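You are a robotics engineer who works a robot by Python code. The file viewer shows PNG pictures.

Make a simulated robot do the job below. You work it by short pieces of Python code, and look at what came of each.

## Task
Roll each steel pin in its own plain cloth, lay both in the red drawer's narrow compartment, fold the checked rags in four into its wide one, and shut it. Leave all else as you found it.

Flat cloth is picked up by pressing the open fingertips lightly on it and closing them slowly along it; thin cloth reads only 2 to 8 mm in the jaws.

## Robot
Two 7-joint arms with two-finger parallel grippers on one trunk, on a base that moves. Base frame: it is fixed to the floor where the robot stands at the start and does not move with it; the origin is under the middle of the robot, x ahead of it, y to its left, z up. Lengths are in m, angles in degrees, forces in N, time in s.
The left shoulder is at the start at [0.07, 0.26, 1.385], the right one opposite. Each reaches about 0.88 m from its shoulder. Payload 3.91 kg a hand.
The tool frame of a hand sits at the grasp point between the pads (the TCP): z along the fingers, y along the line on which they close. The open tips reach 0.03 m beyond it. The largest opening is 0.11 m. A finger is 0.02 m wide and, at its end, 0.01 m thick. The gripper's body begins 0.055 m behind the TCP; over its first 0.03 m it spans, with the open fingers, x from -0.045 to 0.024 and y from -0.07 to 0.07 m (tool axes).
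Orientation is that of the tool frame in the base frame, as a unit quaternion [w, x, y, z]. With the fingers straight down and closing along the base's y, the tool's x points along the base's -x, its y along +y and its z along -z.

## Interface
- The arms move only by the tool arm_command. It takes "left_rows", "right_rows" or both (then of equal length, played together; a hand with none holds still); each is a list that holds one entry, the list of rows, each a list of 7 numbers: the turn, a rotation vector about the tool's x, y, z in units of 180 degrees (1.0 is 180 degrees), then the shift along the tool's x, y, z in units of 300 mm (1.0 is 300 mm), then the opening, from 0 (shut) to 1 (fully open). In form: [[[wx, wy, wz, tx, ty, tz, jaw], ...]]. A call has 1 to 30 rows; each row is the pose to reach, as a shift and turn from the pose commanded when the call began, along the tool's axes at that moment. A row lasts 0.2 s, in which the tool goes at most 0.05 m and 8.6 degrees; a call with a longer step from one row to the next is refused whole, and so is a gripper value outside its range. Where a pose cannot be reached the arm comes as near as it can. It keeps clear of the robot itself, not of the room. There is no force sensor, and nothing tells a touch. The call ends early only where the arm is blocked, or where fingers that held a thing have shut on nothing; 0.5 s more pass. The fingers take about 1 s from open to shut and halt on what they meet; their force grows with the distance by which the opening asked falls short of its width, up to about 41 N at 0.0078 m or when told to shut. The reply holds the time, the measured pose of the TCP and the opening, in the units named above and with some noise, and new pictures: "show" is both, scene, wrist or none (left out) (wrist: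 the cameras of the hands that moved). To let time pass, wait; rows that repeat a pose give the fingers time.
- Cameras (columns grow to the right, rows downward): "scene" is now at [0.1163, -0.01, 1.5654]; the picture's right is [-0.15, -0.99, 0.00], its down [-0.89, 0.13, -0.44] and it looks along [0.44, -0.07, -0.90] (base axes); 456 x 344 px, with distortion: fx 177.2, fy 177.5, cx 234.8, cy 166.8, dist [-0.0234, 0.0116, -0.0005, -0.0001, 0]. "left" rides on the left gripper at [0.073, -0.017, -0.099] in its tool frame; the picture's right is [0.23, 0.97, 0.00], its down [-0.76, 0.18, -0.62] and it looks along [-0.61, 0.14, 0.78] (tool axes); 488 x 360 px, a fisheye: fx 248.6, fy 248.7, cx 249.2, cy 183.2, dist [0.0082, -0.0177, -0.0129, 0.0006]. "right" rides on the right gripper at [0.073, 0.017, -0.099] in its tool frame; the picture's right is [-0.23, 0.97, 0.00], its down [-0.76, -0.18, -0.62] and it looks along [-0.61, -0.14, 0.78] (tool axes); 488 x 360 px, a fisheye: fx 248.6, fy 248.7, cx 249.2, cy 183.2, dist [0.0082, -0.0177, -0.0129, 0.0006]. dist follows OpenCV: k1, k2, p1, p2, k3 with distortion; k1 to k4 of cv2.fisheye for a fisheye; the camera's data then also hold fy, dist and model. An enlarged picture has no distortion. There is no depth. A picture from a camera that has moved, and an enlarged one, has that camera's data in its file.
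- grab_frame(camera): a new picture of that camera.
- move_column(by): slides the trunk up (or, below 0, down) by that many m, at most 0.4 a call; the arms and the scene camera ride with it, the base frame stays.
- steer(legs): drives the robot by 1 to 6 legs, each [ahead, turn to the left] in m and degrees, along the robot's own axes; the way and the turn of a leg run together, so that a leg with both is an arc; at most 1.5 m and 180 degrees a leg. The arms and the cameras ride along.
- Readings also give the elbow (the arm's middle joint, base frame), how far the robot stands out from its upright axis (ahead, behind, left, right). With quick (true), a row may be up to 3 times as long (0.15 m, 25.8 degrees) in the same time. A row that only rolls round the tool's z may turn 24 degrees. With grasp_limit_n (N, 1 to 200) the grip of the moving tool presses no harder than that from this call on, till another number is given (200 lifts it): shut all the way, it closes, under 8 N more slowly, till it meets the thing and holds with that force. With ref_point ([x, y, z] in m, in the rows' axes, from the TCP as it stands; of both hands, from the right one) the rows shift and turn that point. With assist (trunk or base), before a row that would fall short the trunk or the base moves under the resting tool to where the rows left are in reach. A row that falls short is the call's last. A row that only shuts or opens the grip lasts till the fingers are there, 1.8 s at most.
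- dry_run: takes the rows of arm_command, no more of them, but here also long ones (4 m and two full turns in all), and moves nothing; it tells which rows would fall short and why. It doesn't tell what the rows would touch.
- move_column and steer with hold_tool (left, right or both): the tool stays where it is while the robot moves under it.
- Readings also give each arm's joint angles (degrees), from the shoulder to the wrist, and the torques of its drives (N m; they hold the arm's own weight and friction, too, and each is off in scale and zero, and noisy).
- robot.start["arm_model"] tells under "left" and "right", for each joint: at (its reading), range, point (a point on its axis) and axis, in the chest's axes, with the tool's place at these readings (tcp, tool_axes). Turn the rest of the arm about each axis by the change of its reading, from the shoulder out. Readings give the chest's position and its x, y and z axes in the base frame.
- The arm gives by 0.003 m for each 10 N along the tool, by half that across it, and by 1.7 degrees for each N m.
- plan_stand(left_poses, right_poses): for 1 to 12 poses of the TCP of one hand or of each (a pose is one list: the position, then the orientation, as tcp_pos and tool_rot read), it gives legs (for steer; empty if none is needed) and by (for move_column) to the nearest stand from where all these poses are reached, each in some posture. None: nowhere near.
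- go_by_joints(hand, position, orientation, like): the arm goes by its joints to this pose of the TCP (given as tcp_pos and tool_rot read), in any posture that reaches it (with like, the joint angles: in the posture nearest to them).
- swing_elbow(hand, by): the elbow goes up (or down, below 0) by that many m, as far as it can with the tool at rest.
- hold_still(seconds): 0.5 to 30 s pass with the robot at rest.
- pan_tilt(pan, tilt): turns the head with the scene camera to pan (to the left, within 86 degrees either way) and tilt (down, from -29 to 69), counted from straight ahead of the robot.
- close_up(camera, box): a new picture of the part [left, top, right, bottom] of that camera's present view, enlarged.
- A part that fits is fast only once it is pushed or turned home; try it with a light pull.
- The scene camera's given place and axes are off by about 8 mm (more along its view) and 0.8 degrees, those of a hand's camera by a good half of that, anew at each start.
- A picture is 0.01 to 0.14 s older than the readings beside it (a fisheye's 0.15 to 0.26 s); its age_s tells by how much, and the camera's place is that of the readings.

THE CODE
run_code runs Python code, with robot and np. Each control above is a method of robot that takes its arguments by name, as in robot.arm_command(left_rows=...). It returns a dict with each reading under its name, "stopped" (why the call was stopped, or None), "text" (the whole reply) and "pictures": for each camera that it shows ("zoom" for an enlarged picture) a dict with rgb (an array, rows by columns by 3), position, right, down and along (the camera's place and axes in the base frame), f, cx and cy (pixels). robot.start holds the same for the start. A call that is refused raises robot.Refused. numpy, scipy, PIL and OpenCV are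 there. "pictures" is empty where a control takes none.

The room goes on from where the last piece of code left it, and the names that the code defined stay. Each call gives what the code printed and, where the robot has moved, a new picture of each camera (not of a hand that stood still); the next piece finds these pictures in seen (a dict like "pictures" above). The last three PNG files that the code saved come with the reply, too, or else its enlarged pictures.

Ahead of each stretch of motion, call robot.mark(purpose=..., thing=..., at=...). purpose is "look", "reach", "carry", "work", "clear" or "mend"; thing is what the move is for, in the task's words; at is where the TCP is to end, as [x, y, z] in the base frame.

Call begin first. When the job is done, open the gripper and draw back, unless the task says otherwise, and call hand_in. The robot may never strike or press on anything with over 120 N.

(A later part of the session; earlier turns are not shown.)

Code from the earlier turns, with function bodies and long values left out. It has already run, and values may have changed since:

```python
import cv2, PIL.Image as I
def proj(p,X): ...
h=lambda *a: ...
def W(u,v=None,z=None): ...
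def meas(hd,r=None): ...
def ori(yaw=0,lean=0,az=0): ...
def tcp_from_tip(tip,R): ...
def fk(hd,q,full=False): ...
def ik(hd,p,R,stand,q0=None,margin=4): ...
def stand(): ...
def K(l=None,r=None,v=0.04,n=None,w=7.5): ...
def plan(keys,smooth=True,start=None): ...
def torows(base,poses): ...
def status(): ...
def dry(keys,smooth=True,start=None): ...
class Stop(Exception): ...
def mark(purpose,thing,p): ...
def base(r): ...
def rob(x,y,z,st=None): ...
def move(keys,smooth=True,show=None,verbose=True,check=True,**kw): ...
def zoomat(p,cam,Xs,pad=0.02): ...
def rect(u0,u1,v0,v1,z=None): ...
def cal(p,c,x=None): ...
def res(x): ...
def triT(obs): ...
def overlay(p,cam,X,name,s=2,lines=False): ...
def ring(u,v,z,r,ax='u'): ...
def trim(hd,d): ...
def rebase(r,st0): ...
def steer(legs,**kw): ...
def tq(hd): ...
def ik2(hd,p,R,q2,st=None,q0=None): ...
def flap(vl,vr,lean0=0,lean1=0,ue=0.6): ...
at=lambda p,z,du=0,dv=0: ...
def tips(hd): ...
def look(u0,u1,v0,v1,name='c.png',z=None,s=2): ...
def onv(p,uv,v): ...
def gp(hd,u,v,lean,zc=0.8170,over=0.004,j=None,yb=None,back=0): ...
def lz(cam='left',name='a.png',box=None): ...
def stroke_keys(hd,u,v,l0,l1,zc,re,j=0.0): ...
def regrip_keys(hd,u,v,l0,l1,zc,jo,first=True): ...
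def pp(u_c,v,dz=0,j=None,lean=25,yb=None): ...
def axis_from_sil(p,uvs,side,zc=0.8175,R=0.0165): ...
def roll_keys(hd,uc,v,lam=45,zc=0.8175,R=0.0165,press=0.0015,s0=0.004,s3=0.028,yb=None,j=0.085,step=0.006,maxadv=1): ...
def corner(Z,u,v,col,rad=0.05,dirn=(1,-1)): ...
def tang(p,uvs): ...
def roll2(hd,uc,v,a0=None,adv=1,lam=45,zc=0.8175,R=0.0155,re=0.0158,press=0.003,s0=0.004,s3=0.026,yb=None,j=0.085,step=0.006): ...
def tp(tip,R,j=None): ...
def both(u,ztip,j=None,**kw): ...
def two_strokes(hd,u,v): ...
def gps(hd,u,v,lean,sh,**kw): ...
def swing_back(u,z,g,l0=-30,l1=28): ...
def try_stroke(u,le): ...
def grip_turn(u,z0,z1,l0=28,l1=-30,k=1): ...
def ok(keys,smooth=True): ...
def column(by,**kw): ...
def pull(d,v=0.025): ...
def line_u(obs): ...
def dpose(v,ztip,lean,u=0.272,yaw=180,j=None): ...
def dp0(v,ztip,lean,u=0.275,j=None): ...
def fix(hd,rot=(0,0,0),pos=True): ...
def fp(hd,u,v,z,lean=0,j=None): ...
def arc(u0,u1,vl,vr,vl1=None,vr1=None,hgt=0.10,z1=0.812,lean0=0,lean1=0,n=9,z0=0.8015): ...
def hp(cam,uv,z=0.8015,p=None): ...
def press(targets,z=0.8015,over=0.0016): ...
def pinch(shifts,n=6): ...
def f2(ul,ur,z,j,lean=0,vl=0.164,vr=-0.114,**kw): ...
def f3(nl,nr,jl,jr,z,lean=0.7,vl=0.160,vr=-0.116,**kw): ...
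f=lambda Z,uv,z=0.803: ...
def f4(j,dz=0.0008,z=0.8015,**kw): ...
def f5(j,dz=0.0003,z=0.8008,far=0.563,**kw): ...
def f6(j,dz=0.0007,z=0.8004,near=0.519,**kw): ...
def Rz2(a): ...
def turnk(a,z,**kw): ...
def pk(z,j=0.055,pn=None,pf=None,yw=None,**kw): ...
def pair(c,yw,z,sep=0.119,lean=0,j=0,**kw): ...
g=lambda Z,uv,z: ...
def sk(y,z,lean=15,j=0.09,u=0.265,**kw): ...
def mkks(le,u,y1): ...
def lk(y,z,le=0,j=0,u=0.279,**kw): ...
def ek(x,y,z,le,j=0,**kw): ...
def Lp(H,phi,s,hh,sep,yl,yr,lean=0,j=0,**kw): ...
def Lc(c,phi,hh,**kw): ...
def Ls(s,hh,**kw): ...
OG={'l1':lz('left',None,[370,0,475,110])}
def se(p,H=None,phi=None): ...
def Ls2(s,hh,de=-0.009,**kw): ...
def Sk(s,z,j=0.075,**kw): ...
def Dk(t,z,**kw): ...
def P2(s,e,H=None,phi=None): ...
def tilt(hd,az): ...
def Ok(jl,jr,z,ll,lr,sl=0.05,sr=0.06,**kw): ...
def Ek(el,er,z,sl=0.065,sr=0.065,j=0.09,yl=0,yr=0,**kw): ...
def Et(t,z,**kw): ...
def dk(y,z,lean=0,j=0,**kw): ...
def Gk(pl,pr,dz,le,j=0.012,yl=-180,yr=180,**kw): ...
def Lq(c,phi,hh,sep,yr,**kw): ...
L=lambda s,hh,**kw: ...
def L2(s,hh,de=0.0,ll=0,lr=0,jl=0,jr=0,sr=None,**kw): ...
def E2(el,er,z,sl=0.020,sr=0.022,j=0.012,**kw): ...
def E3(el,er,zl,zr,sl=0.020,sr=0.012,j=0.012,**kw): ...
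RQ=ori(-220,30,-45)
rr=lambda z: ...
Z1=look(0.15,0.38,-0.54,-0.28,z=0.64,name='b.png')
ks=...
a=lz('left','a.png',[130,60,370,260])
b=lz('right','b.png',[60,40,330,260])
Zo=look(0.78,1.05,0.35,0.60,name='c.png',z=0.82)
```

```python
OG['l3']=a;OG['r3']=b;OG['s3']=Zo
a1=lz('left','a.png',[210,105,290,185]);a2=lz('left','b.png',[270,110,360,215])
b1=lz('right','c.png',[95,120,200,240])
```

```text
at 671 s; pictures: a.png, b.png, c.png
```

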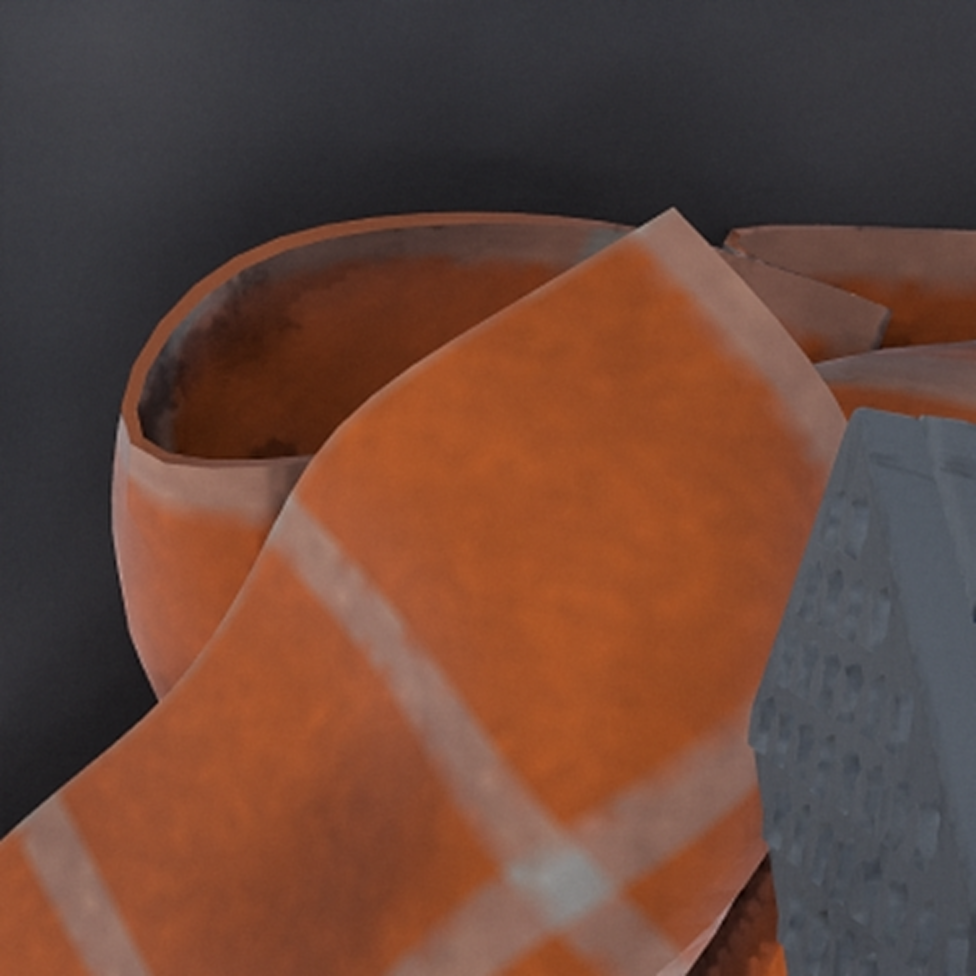

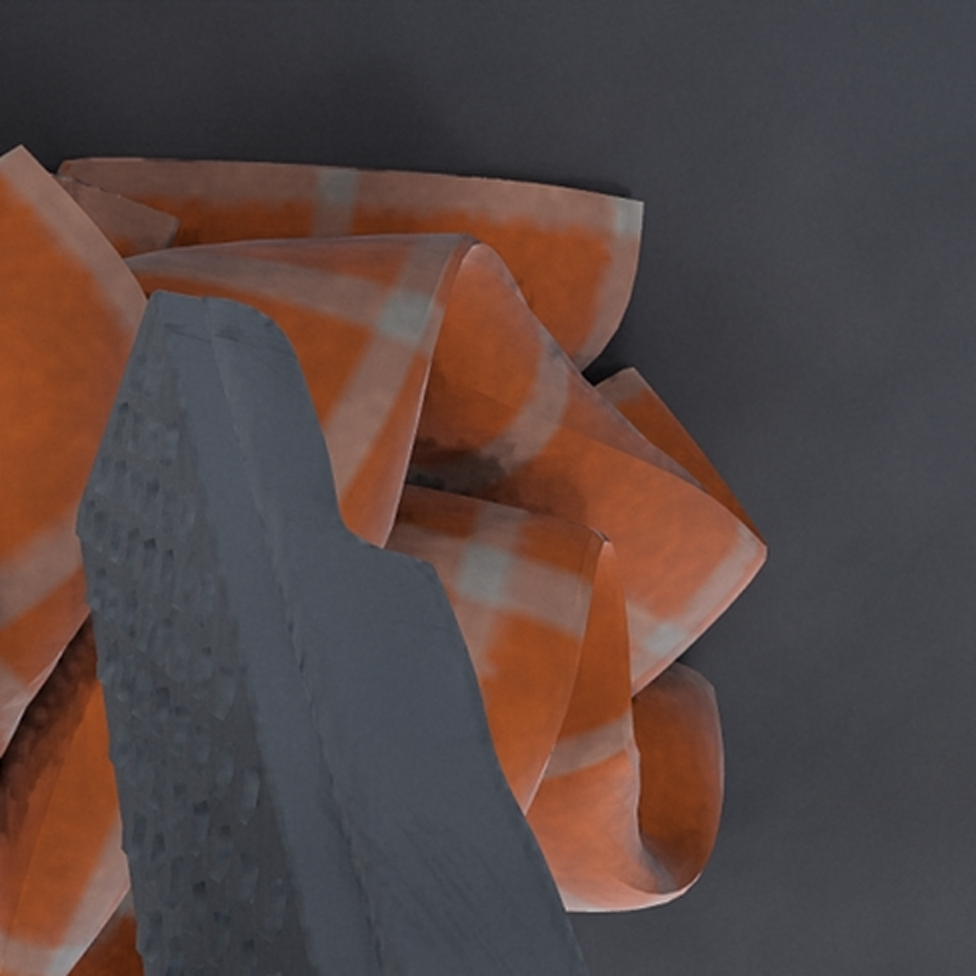

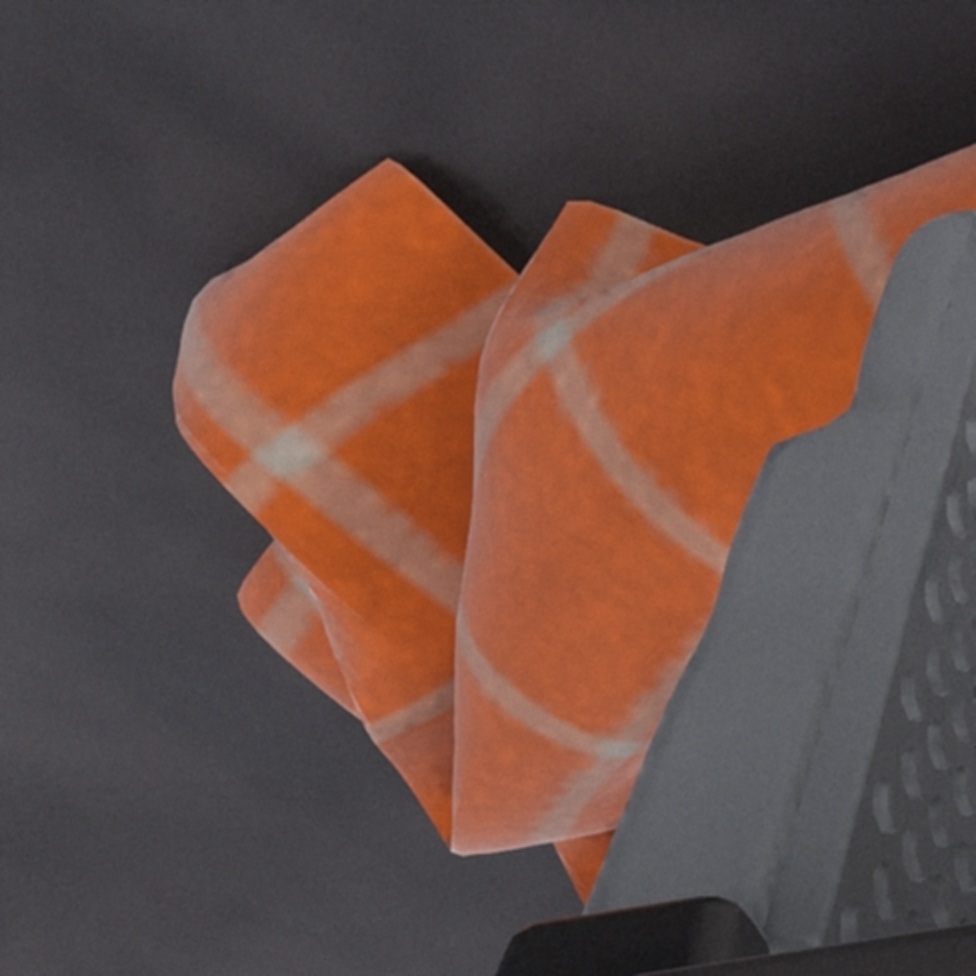

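```python
L1=OG['l1'];l2=OG['l2'];s2=OG['s2'];s3=Zo
obs={
'C1':[(a,h(540,377)),(l2,h(768,662))],
'x51':[(a,h(510,572)),(s3,h(378,230)),(l2,h(685,760)),(L1,h(560,650))],
'x41':[(a,h(410,655)),(s3,h(390,317)),(l2,h(566,780)),(L1,h(503,633))],
'x31':[(s3,h(432,410)),(l2,h(449,810)),(L1,h(415,632))],
'x21':[(s3,h(475,479)),(L1,h(342,667))],
'x01':[(s3,h(655,473)),(b,h(706,511)),(L1,h(250,766))],
'h5':[(a,h(424,468)),(s3,h(312,283)),(l2,h(660,677))],
'h4':[(a,h(356,552)),(s3,h(337,378)),(l2,h(532,713))],
'h3':[(s3,h(358,472)),(l2,h(430,743)),(L1,h(427,568))],
'h2':[(s3,h(425,546)),(l2,h(344,794)),(L1,h(337,597))],
'A':[(s3,h(650,583)),(b,h(795,445)),(l2,h(287,917))],
'NN':[(s2,h(720,302)),(b1,h(388,160)),(L1,h(286,893))],
'NNx':[(s2,h(677,203)),(b1,h(290,455)),(L1,h(362,893))],
'NNfar':[(s2,h(693,183)),(b1,h(190,305))],
'fold2':[(b1,h(572,201)),(L1,h(289,859))],
'x03':[(b1,h(550,340)),(L1,h(320,858)),(s2,h(668,277))],
'ridge3':[(s3,h(518,133)),(a2,h(600,535)),(b1,h(455,853))],
'ridge2':[(s3,h(428,146)),(a2,h(472,237))],
}
for k_,o in obs.items(): print(k_,*triT(o))
print('PP',g(a2,(643,203),0.803),g(a2,(643,203),0.81),'4th',g(a2,(633,368),0.803),'tip',g(a2,(767,550),0.81),'B',g(a1,(130,430),0.815))
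```

```text
C1 [0.9488 0.545  0.8286] [0.0, 0.0]
x51 [0.9166 0.5128 0.8517] [0.0018, 0.0035, 0.0008, 0.0048]
x41 [0.8839 0.5004 0.8457] [0.0018, 0.0024, 0.0008, 0.0008]
x31 [0.8569 0.4794 0.8318] [0.0024, 0.0017, 0.0012]
x21 [0.8531 0.4616 0.8085] [0.0008, 0.0008]
x01 [0.8501 0.3992 0.8286] [0.001, 0.0014, 0.0013]
h5 [0.913  0.537  0.8265] [0.002, 0.0031, 0.0012]
h4 [0.8816 0.5199 0.8147] [0.0015, 0.0023, 0.0009]
h3 [0.8454 0.5041 0.8104] [0.0025, 0.0013, 0.0014]
h2 [0.8236 0.4746 0.8013] [0.002, 0.0013, 0.001]
A [0.8219 0.3943 0.8049] [0.001, 0.001, 0.0008]
NN [0.9608 0.3888 0.8037] [0.001, 0.0017, 0.0017]
NNx [0.9737 0.4104 0.8366] [0.0012, 0.0006, 0.0013]
NNfar [1.0097 0.4056 0.8068] [0.0065, 0.0065]
fold2 [0.9609 0.4123 0.7732] [0.0007, 0.0007]
x03 [0.9375 0.406  0.8295] [0.001, 0.0021, 0.0025]
ridge3 [0.9864 0.4756 0.845 ] [0.0023, 0.0024, 0.0012]
ridge2 [0.9884 0.5093 0.8308] [0.0019, 0.0019]
PP [1.015 0.486 0.803] [1.013 0.491 0.81 ] 4th [1.008 0.465 0.803] tip [1.015 0.433 0.81 ] B [0.905 0.546 0.815]
at 671 s; pictures: none, as the robot has not moved
```

```python
RL=ori(-168,19,-45);RR=ori(180,4,0)
TL=np.array([0.938,0.525,0.829]);TR=np.array([0.840,0.401,0.806])
bl=-RL.apply([0,0,1])
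ks=[K(l=tp(TL+bl*0.035,RL,0.06),r=tp(TR+[0,0,0.034],RR,0.047),w=8.3)]
dry(ks+[K(l=tp(TL,RL,0.06),r=tp(TR,RR,0.047))])
move(ks)
a=lz('left','a.png',[130,40,370,240]);b=lz('right','b.png',[130,40,370,240])
Zo=look(0.78,1.05,0.35,0.60,name='c.png',z=0.82)
```

```text
dry 12 : right hand would fall short: row 8, 9, 10, 11, 12 (row 8: joint 2 at its end (1 is at the shoulder); short by 0.004 m and 6.0 degrees; another posture of the arm reaches the last pose; with assist the robot looks for a place from which the rows are in reach)
DRY 11 right hand would fall short: row 9, 10, 11 (row 9: joint 2 at its end (1 is at the shoulder); short by 0.003 m and 3.0 degrees; another posture of the arm reaches the last pose; with assist the robot looks for a place from which the rows are in reach)
Traceback (most recent call last):
  File "code236", line 6, in <module>
    move(ks)
    ~~~~^^^^
  File "code11", line 10, in move
    print('DRY',n,d['text'][:900]);raise Stop('dry')
                                   ^^^^^^^^^^^^^^^^^
Stop: dry
at 671 s; pictures: scene
```

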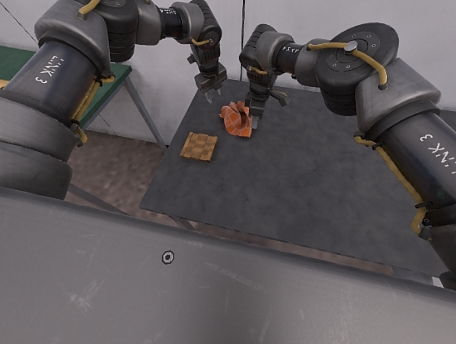

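```python
RR=ori(180,14,38);TR=np.array([0.843,0.403,0.809]);br=-RR.apply([0,0,1])
ks=[K(l=tp(TL+bl*0.035,RL,0.06),r=tp(TR+br*0.033,RR,0.047),w=8.3)]
dry(ks+[K(l=tp(TL,RL,0.06),r=tp(TR,RR,0.047))])
move(ks)
a=lz('left','a.png',[130,40,370,240]);b=lz('right','b.png',[130,40,370,240])
Zo=look(0.78,1.05,0.35,0.60,name='c.png',z=0.82)
```

```text
dry 12 : every row is in reach
 left: p[0.9232 0.541  0.8887] err[ 0.2  1.  -1.8] 0.3deg gap 0.0601 q[95.8, 16.5, -126.5, 59.8, -41.4, 19.9, -23.6] el[0.65 0.69 1.23]
 right: p[0.833  0.3932 0.8702] err[ 2.  -0.5  0.1] 0.3deg gap 0.048 q[94.7, -10.5, -123.8, 61.0, -49.5, 11.2, -11.6] el[0.65 0.18 1.22]
 t 674.7 stand [0.212  0.3425 0.071  1.2079]
at 675 s; pictures: scene, right, left, a.png, b.png, c.png
```

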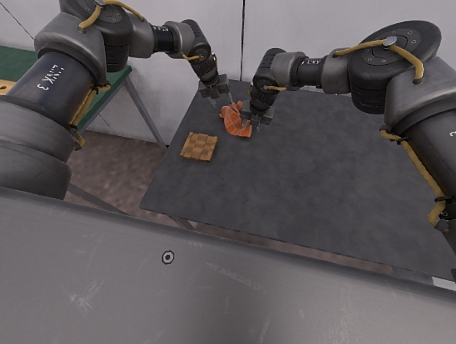

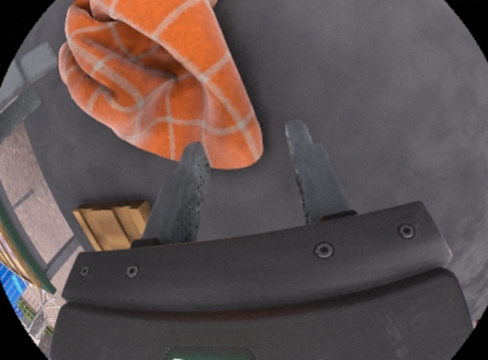

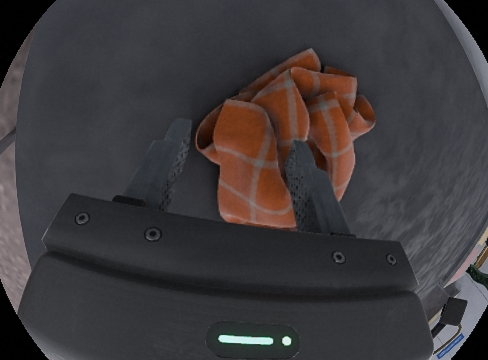

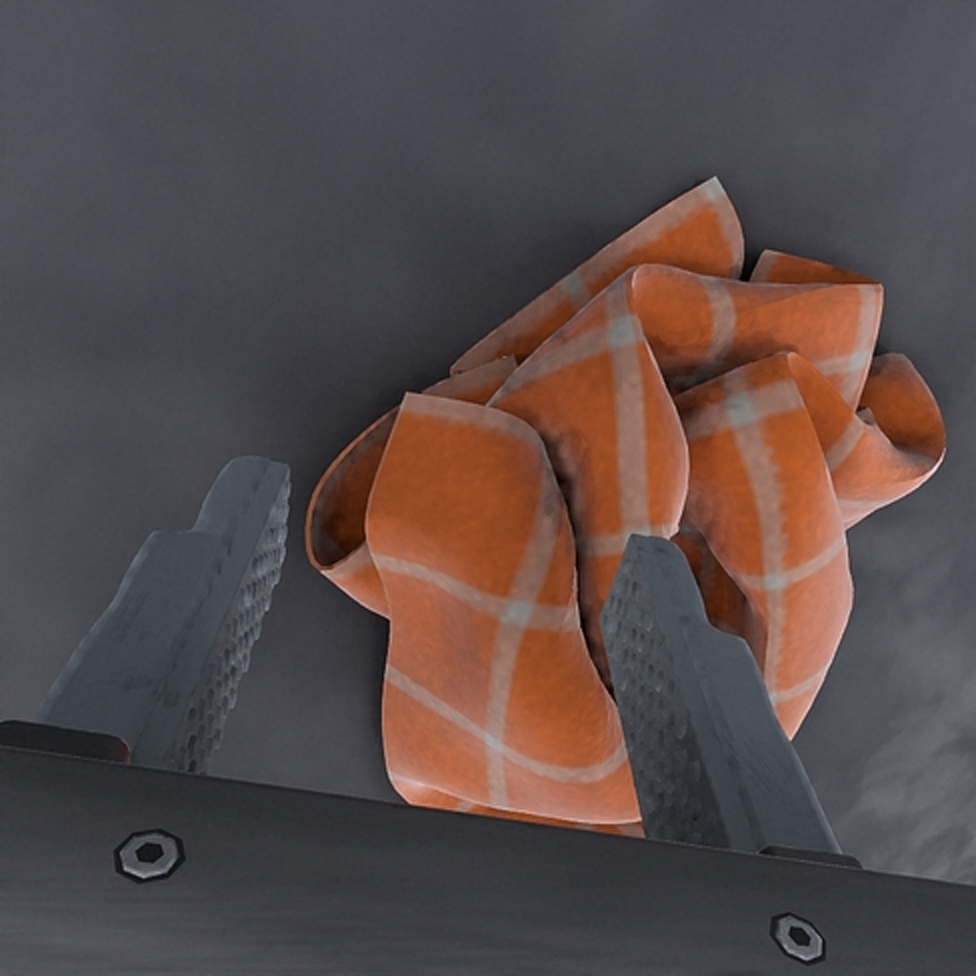

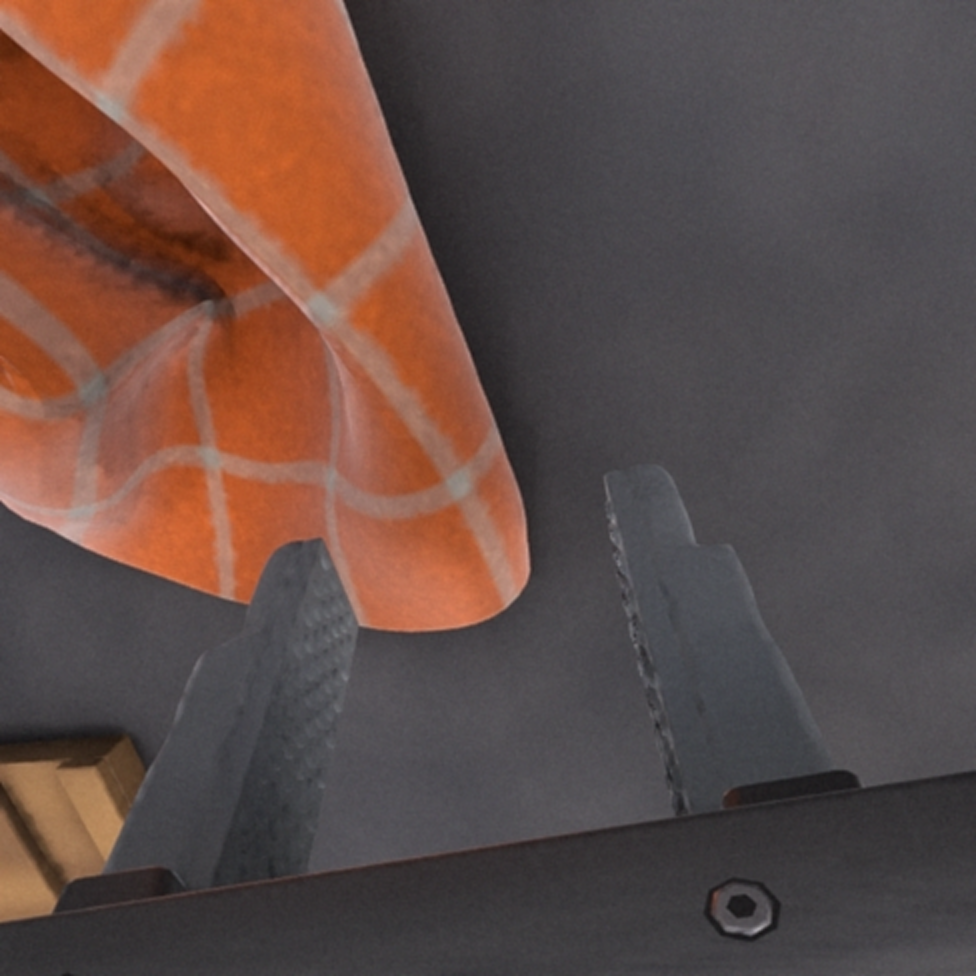

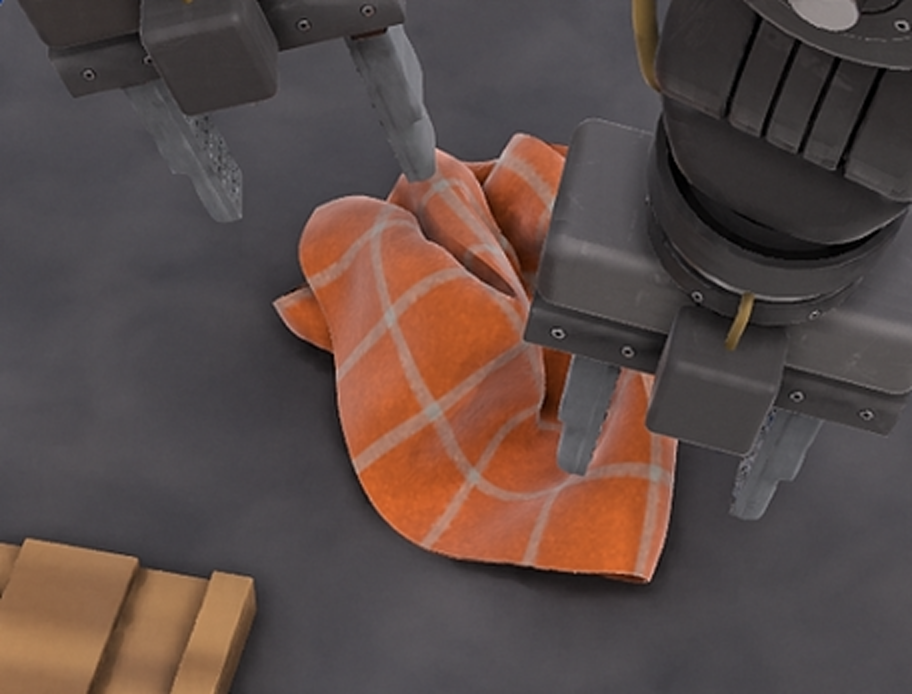

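```python
from PIL import Image
def draw(Z_,polys,name):
    im=cv2.resize(Z_['rgb'],None,fx=2,fy=2,interpolation=cv2.INTER_CUBIC).copy()
    for P in polys:
        uv=(proj(Z_,W(np.array(P)))+0.5)*2-0.5
        cv2.polylines(im,[uv.round().astype(np.int32)],True,(0,255,0),1)
    Image.fromarray(im).save(name)
def tips(t,R_,j):
    return [[t+R_.apply((x,s*y,0)) for x,y in ((-.01,j/2),(.01,j/2),(.01,j/2+.01),(-.01,j/2+.01))] for s in (1,-1)]
PL_=tips(TL,RL,0.06);PR_=tips(TR,RR,0.047)
draw(a,PL_,'a.png');draw(b,PR_,'b.png');draw(Zo,PL_+PR_,'c.png')
print(np.round([np.mean(P,0) for P in PL_+PR_],3))
a0=OG['l3']
for nm,o in [('C1',[(a,h(406,393)),(a0,h(540,377)),(l2,h(768,662))]),('x51',[(a,h(518,611)),(Zo,h(378,230)),(l2,h(685,760))]),('r2x',[(a,h(622,330)),(Zo,h(437,187)),(a2,h(405,315))]),('r2x2',[(a,h(632,541)),(Zo,h(478,249))]),('Bloop',[(a,h(325,568)),(Zo,h(274,302)),(a1,h(135,445))]),('P1x',[(a,h(548,470)),(Zo,h(385,205))])]:
    print(nm,*triT(o))
```

```text
[[0.944 0.492 0.839]
 [0.932 0.558 0.819]
 [0.843 0.375 0.805]
 [0.843 0.431 0.813]]
C1 [0.949  0.5451 0.8284] [0.0003, 0.0002, 0.0001]
x51 [0.919  0.5122 0.8511] [0.0015, 0.0017, 0.0002]
r2x [0.978  0.5025 0.8233] [0.001, 0.0002, 0.0011]
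r2x2 [0.9372 0.48   0.832 ] [0.002, 0.002]
Bloop [0.9063 0.5477 0.8226] [0.0001, 0.0007, 0.0007]
P1x [0.946  0.5146 0.8395] [0.0001, 0.0001]
at 675 s; pictures: a.png, b.png, c.png
```

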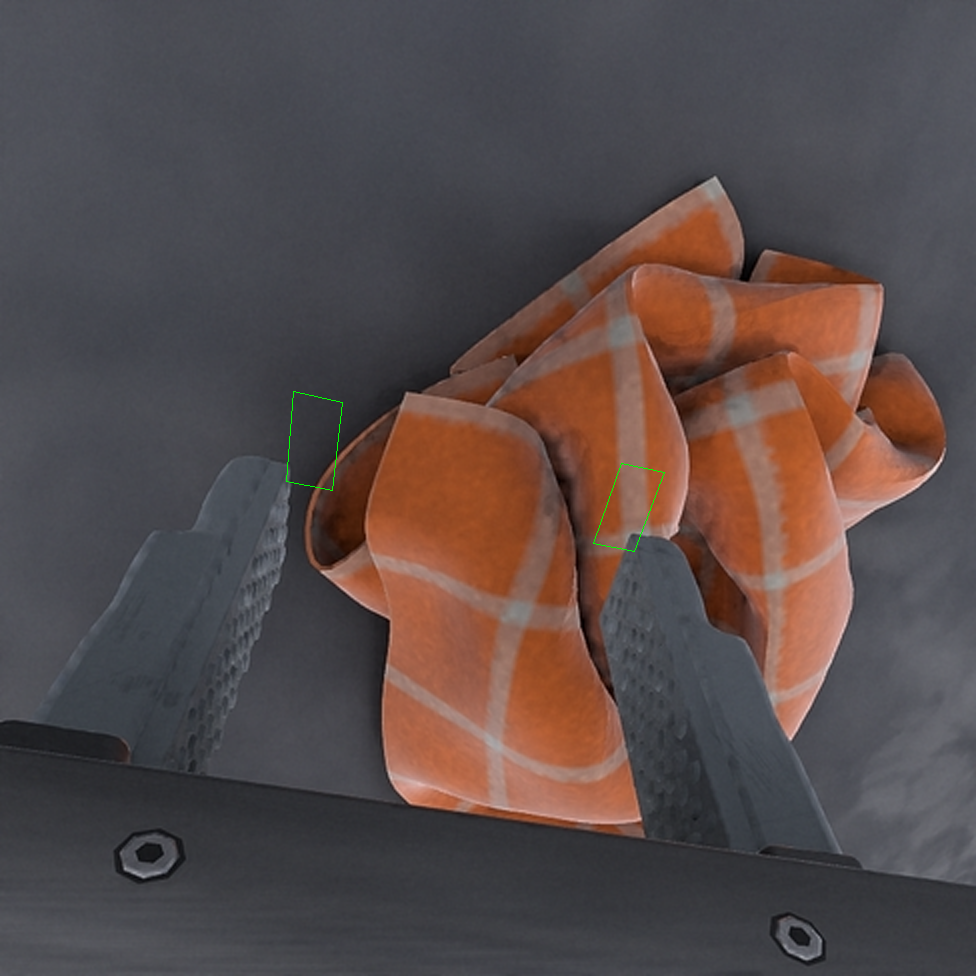

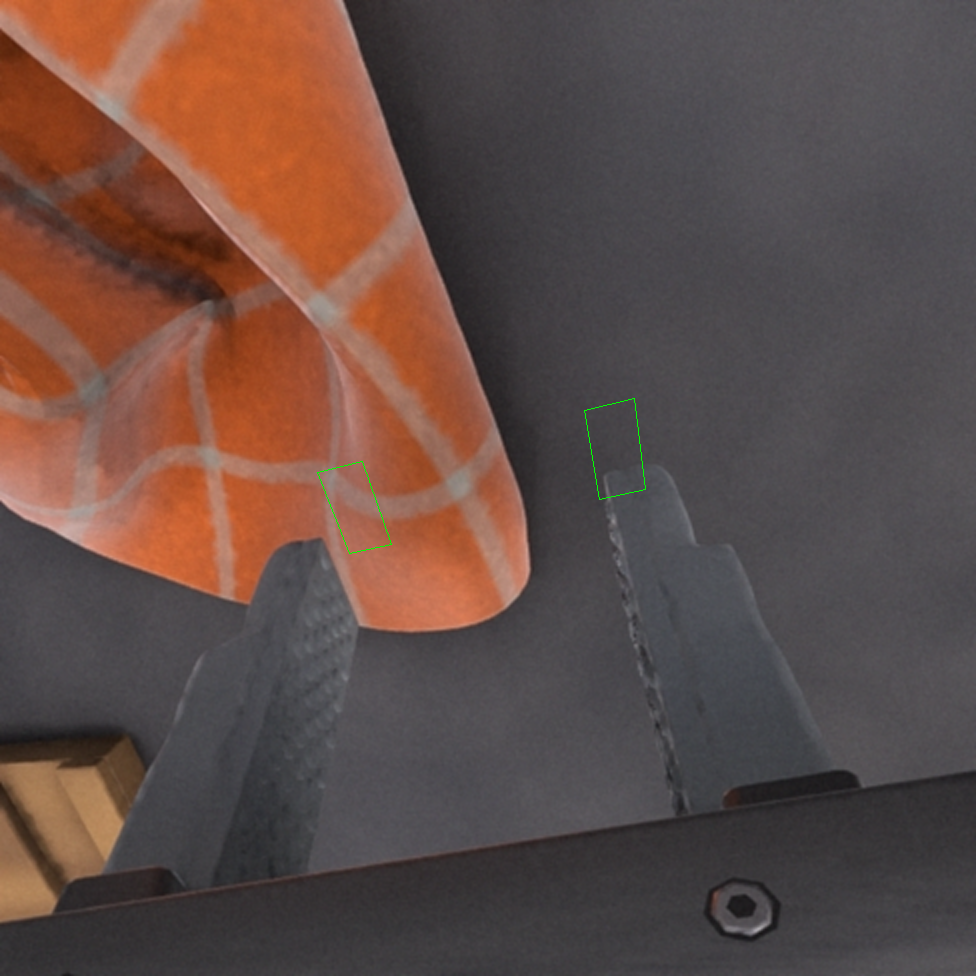

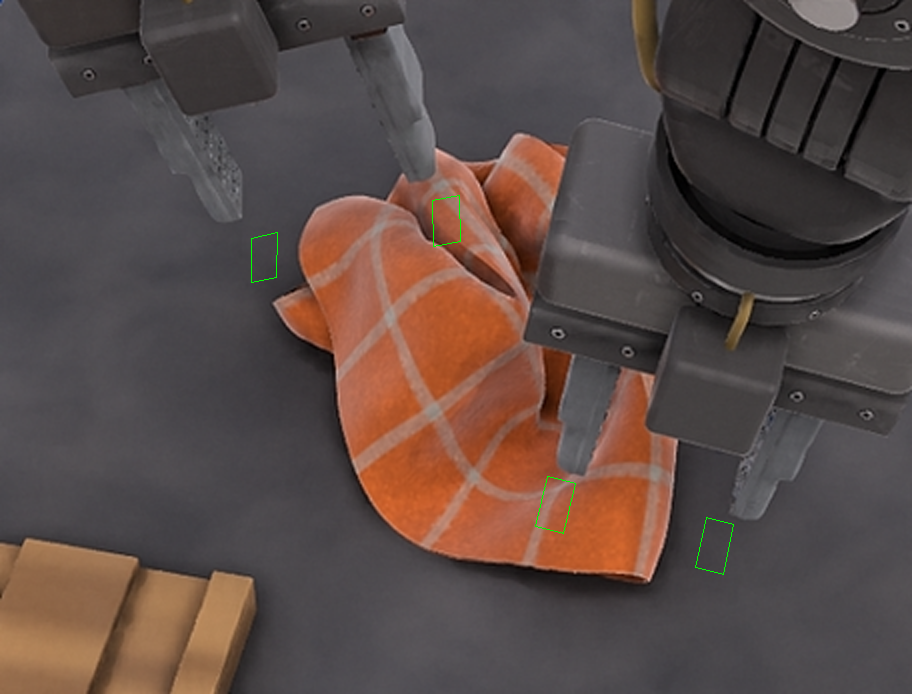

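```python
TL=np.array([0.937,0.526,0.828]);TR=np.array([0.842,0.404,0.8085])
move([K(l=tp(TL,RL,0.056),r=tp(TR,RR,0.047),v=0.012)],verbose=False)
pinch({'left':(0,0,0),'right':(0,0,0)},n=7)
mark('work','orange checked rag: lift by its hem',(0.91,0.53,0.92))
move([K(l=tp(TL+[-0.02,0.005,0.055],RL,0),r=tp(TR+[-0.012,-0.02,0.05],RR,0),v=0.02)])
a=lz('left','a.png',[130,40,370,240]);b=lz('right','b.png',[130,40,370,240])
Zo=look(0.75,1.05,0.33,0.60,name='c.png',z=0.84)
```

```text
gap {'left': 0.0025, 'right': 0.0025}
 left: p[0.9102 0.5385 0.9104] err[ 0.1  0.6 -1. ] 0.3deg gap 0.0025 q[98.5, 18.9, -124.3, 65.8, -44.0, 17.6, -22.3] el[0.65 0.7  1.25]
 right: p[0.8262 0.3789 0.8885] err[ 1.9 -0.6  0.9] 0.2deg gap 0.0025 q[97.0, -7.1, -121.4, 67.0, -51.1, 9.4, -10.6] el[0.65 0.16 1.24]
 t 684.9 stand [0.2118 0.3423 0.071  1.2079]
at 685 s; pictures: scene, right, left, a.png, b.png, c.png
```

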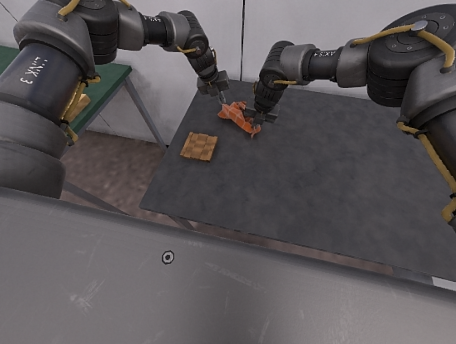

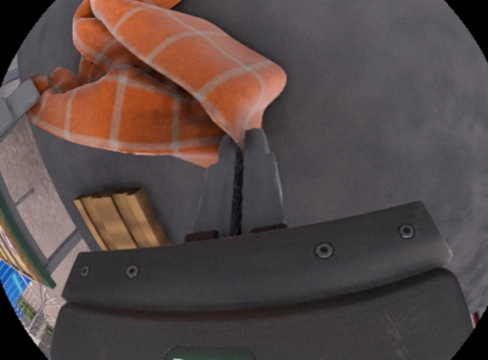

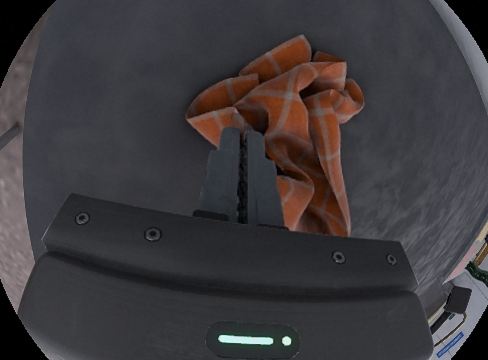

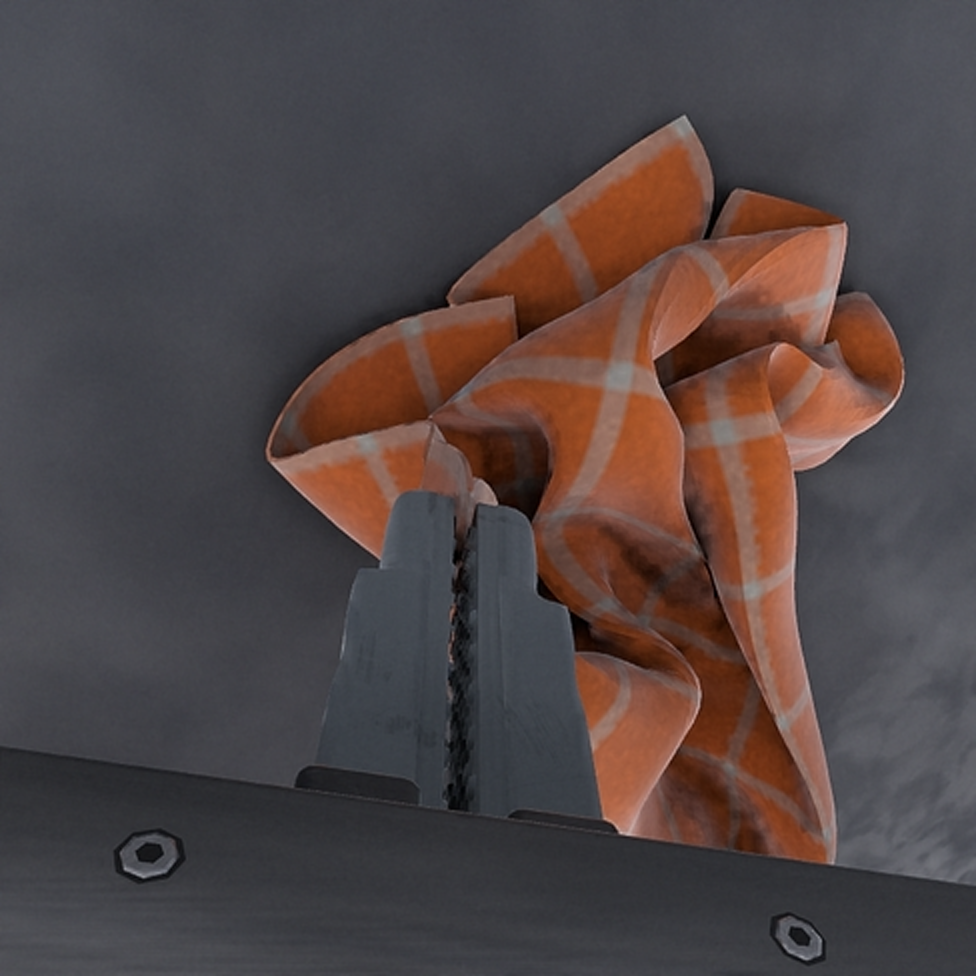

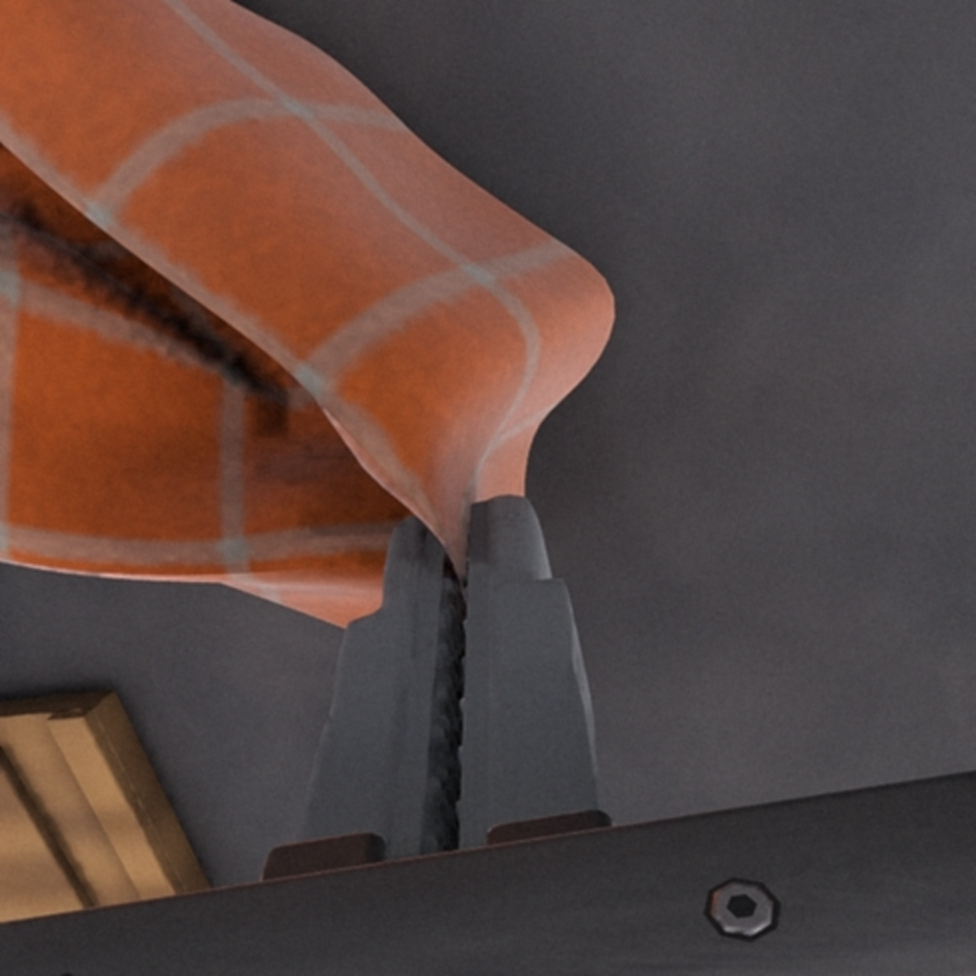

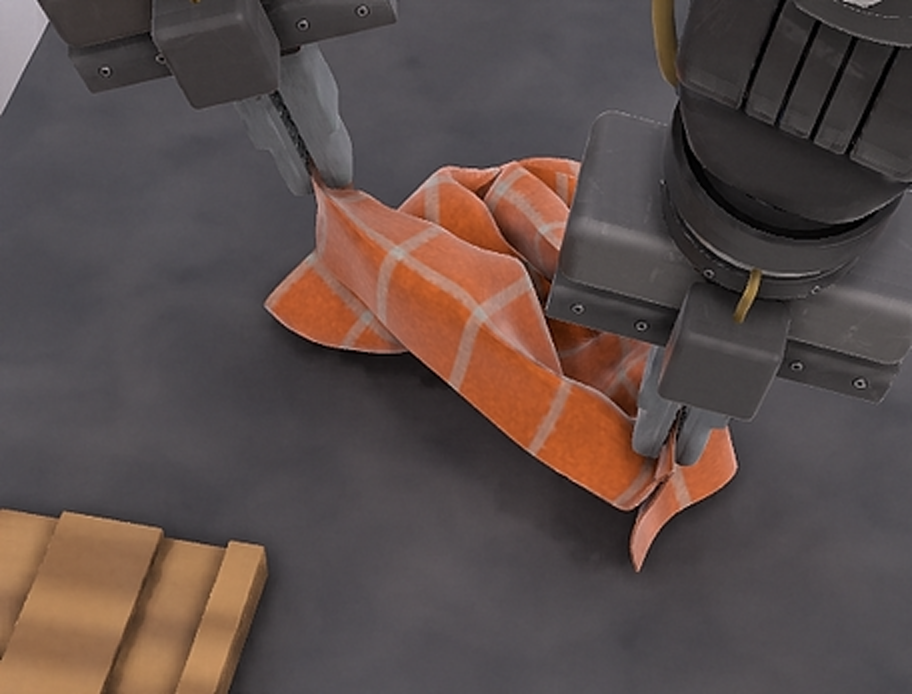

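```python
HH=np.array([0.745,0.25]);PHI=115
def O2(c,phi,hh,sep=0.172,dh=0,yl=0,yr=90,ll=0,lr=0,az=0,j=0,**kw):
    e=np.array([np.cos(np.radians(phi)),np.sin(np.radians(phi))]);c=np.array(c)
    return K(l=tp((*(c+e*sep/2),0.8005+hh),ori(phi-180+yl,ll,az),j),r=tp((*(c-e*sep/2),0.8005+hh+dh),ori(phi+yr,lr,az),j),**kw)
ks=[O2((0.865,0.44),64,0.15,dh=-0.015,yl=-30,yr=112,ll=12,lr=10,az=0,w=8.3),O2((0.83,0.39),85,0.27,yl=-10,yr=98,ll=5,lr=5,w=8.3),O2(P2(0.05,0.055),PHI,0.33,yr=85,w=8.3)]
dry(ks)
mark('carry','orange checked rag: hang it open',ks[-1]['left'][0])
move(ks)
Z=look(0.55,0.98,0.0,0.5,'c.png',z=0.95)
a=lz('left','a.png',[130,10,370,220]);b=lz('right','b.png',[130,10,370,220])
```

```text
dry 14 : every row is in reach
 left: p[0.7316 0.401  1.1596] err[ 0.8  2.1 -0.9] 0.2deg gap 0.0025 q[130.6, 4.1, -114.3, 88.1, -70.6, 41.3, 107.3] el[0.58 0.6  1.44]
 right: p[0.8049 0.2426 1.1601] err[ 1.5 -0.5 -0.4] 0.0deg gap 0.0025 q[128.2, 1.1, -125.4, 69.9, -72.5, 47.1, -46.0] el[0.59 0.1  1.43]
 t 689.0 stand [0.2124 0.3424 0.0838 1.2082]
at 691 s; pictures: scene, right, left, c.png, a.png, b.png
```

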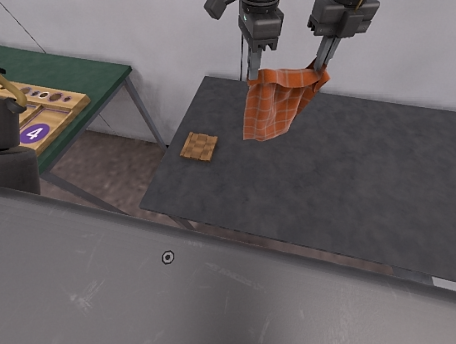

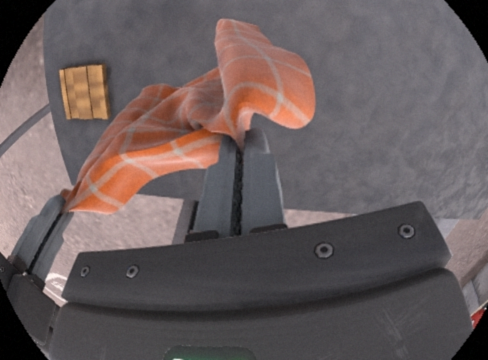

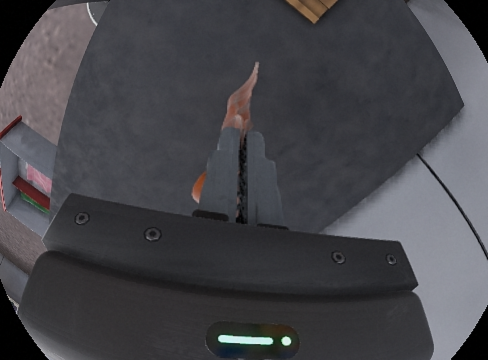

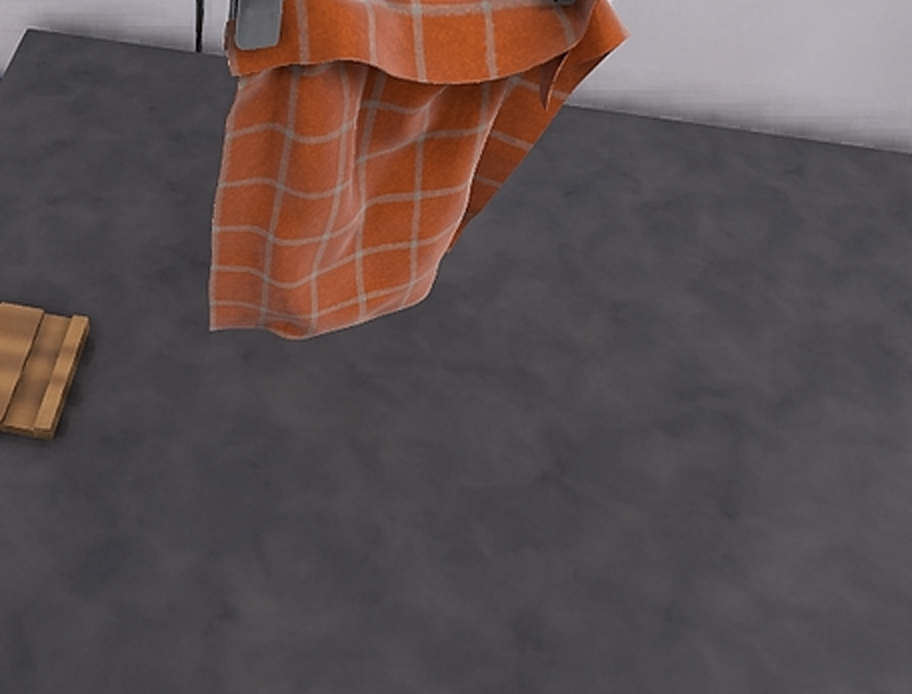

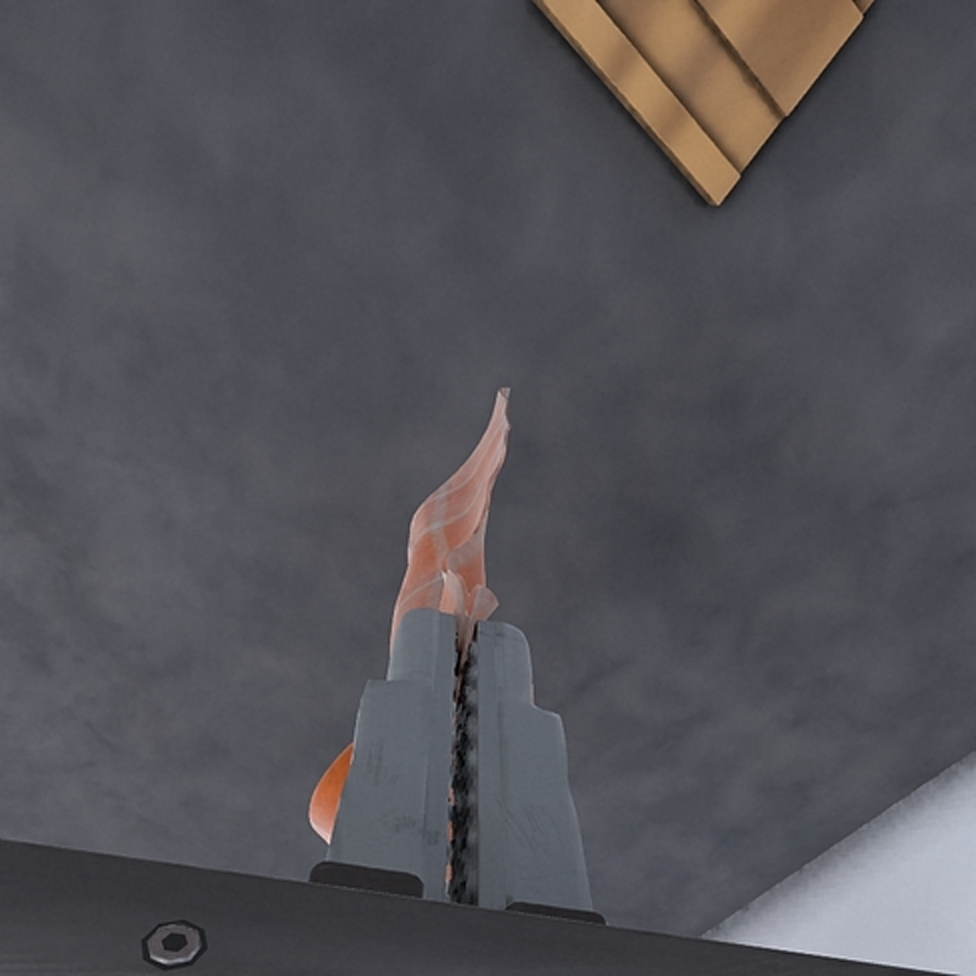

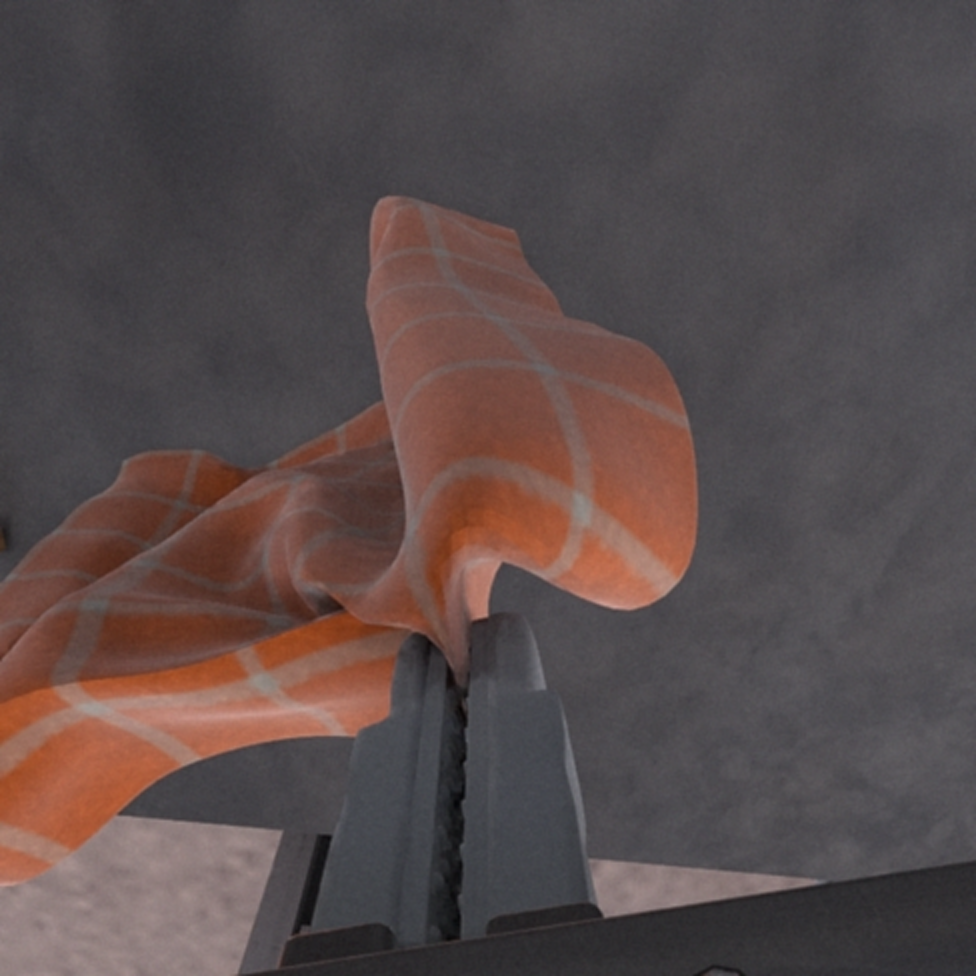

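```python
X,e=triT([(Z,h(210,330)),(a,h(505,388)),(b,h(123,462))]);print('BL',X,e,se(X))
for z in (0.84,0.86,0.88):
    print(z,[se(g(b,uv,z)) for uv in [(123,462),(197,451),(250,470),(384,403),(385,197),(425,205),(515,232)]],[se(g(Z,uv,z)) for uv in [(210,330),(310,337),(425,298),(450,250)]])
Z2=look(0.70,0.90,0.15,0.45,'c.png',z=1.08)
```

```text
BL [0.7485 0.4117 0.8721] [0.0017, 0.0043, 0.0036] [0.072 0.145]
0.84 [array([0.071, 0.162]), array([0.064, 0.121]), array([0.046, 0.1  ]), array([0.055, 0.019]), array([ 0.131, -0.015]), array([ 0.123, -0.03 ]), array([ 0.101, -0.066])] [array([0.097, 0.136]), array([0.071, 0.056]), array([ 0.091, -0.053]), array([ 0.139, -0.096])]
0.86 [array([0.074, 0.152]), array([0.067, 0.113]), array([0.05 , 0.093]), array([0.058, 0.015]), array([ 0.13 , -0.017]), array([ 0.122, -0.032]), array([ 0.102, -0.065])] [array([0.082, 0.14 ]), array([0.057, 0.064]), array([ 0.076, -0.041]), array([ 0.122, -0.082])]
0.88 [array([0.076, 0.141]), array([0.07 , 0.104]), array([0.054, 0.085]), array([0.061, 0.011]), array([ 0.129, -0.018]), array([ 0.123, -0.033]), array([ 0.102, -0.064])] [array([0.067, 0.145]), array([0.042, 0.072]), array([ 0.06 , -0.029]), array([ 0.105, -0.069])]
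at 691 s; pictures: c.png
```

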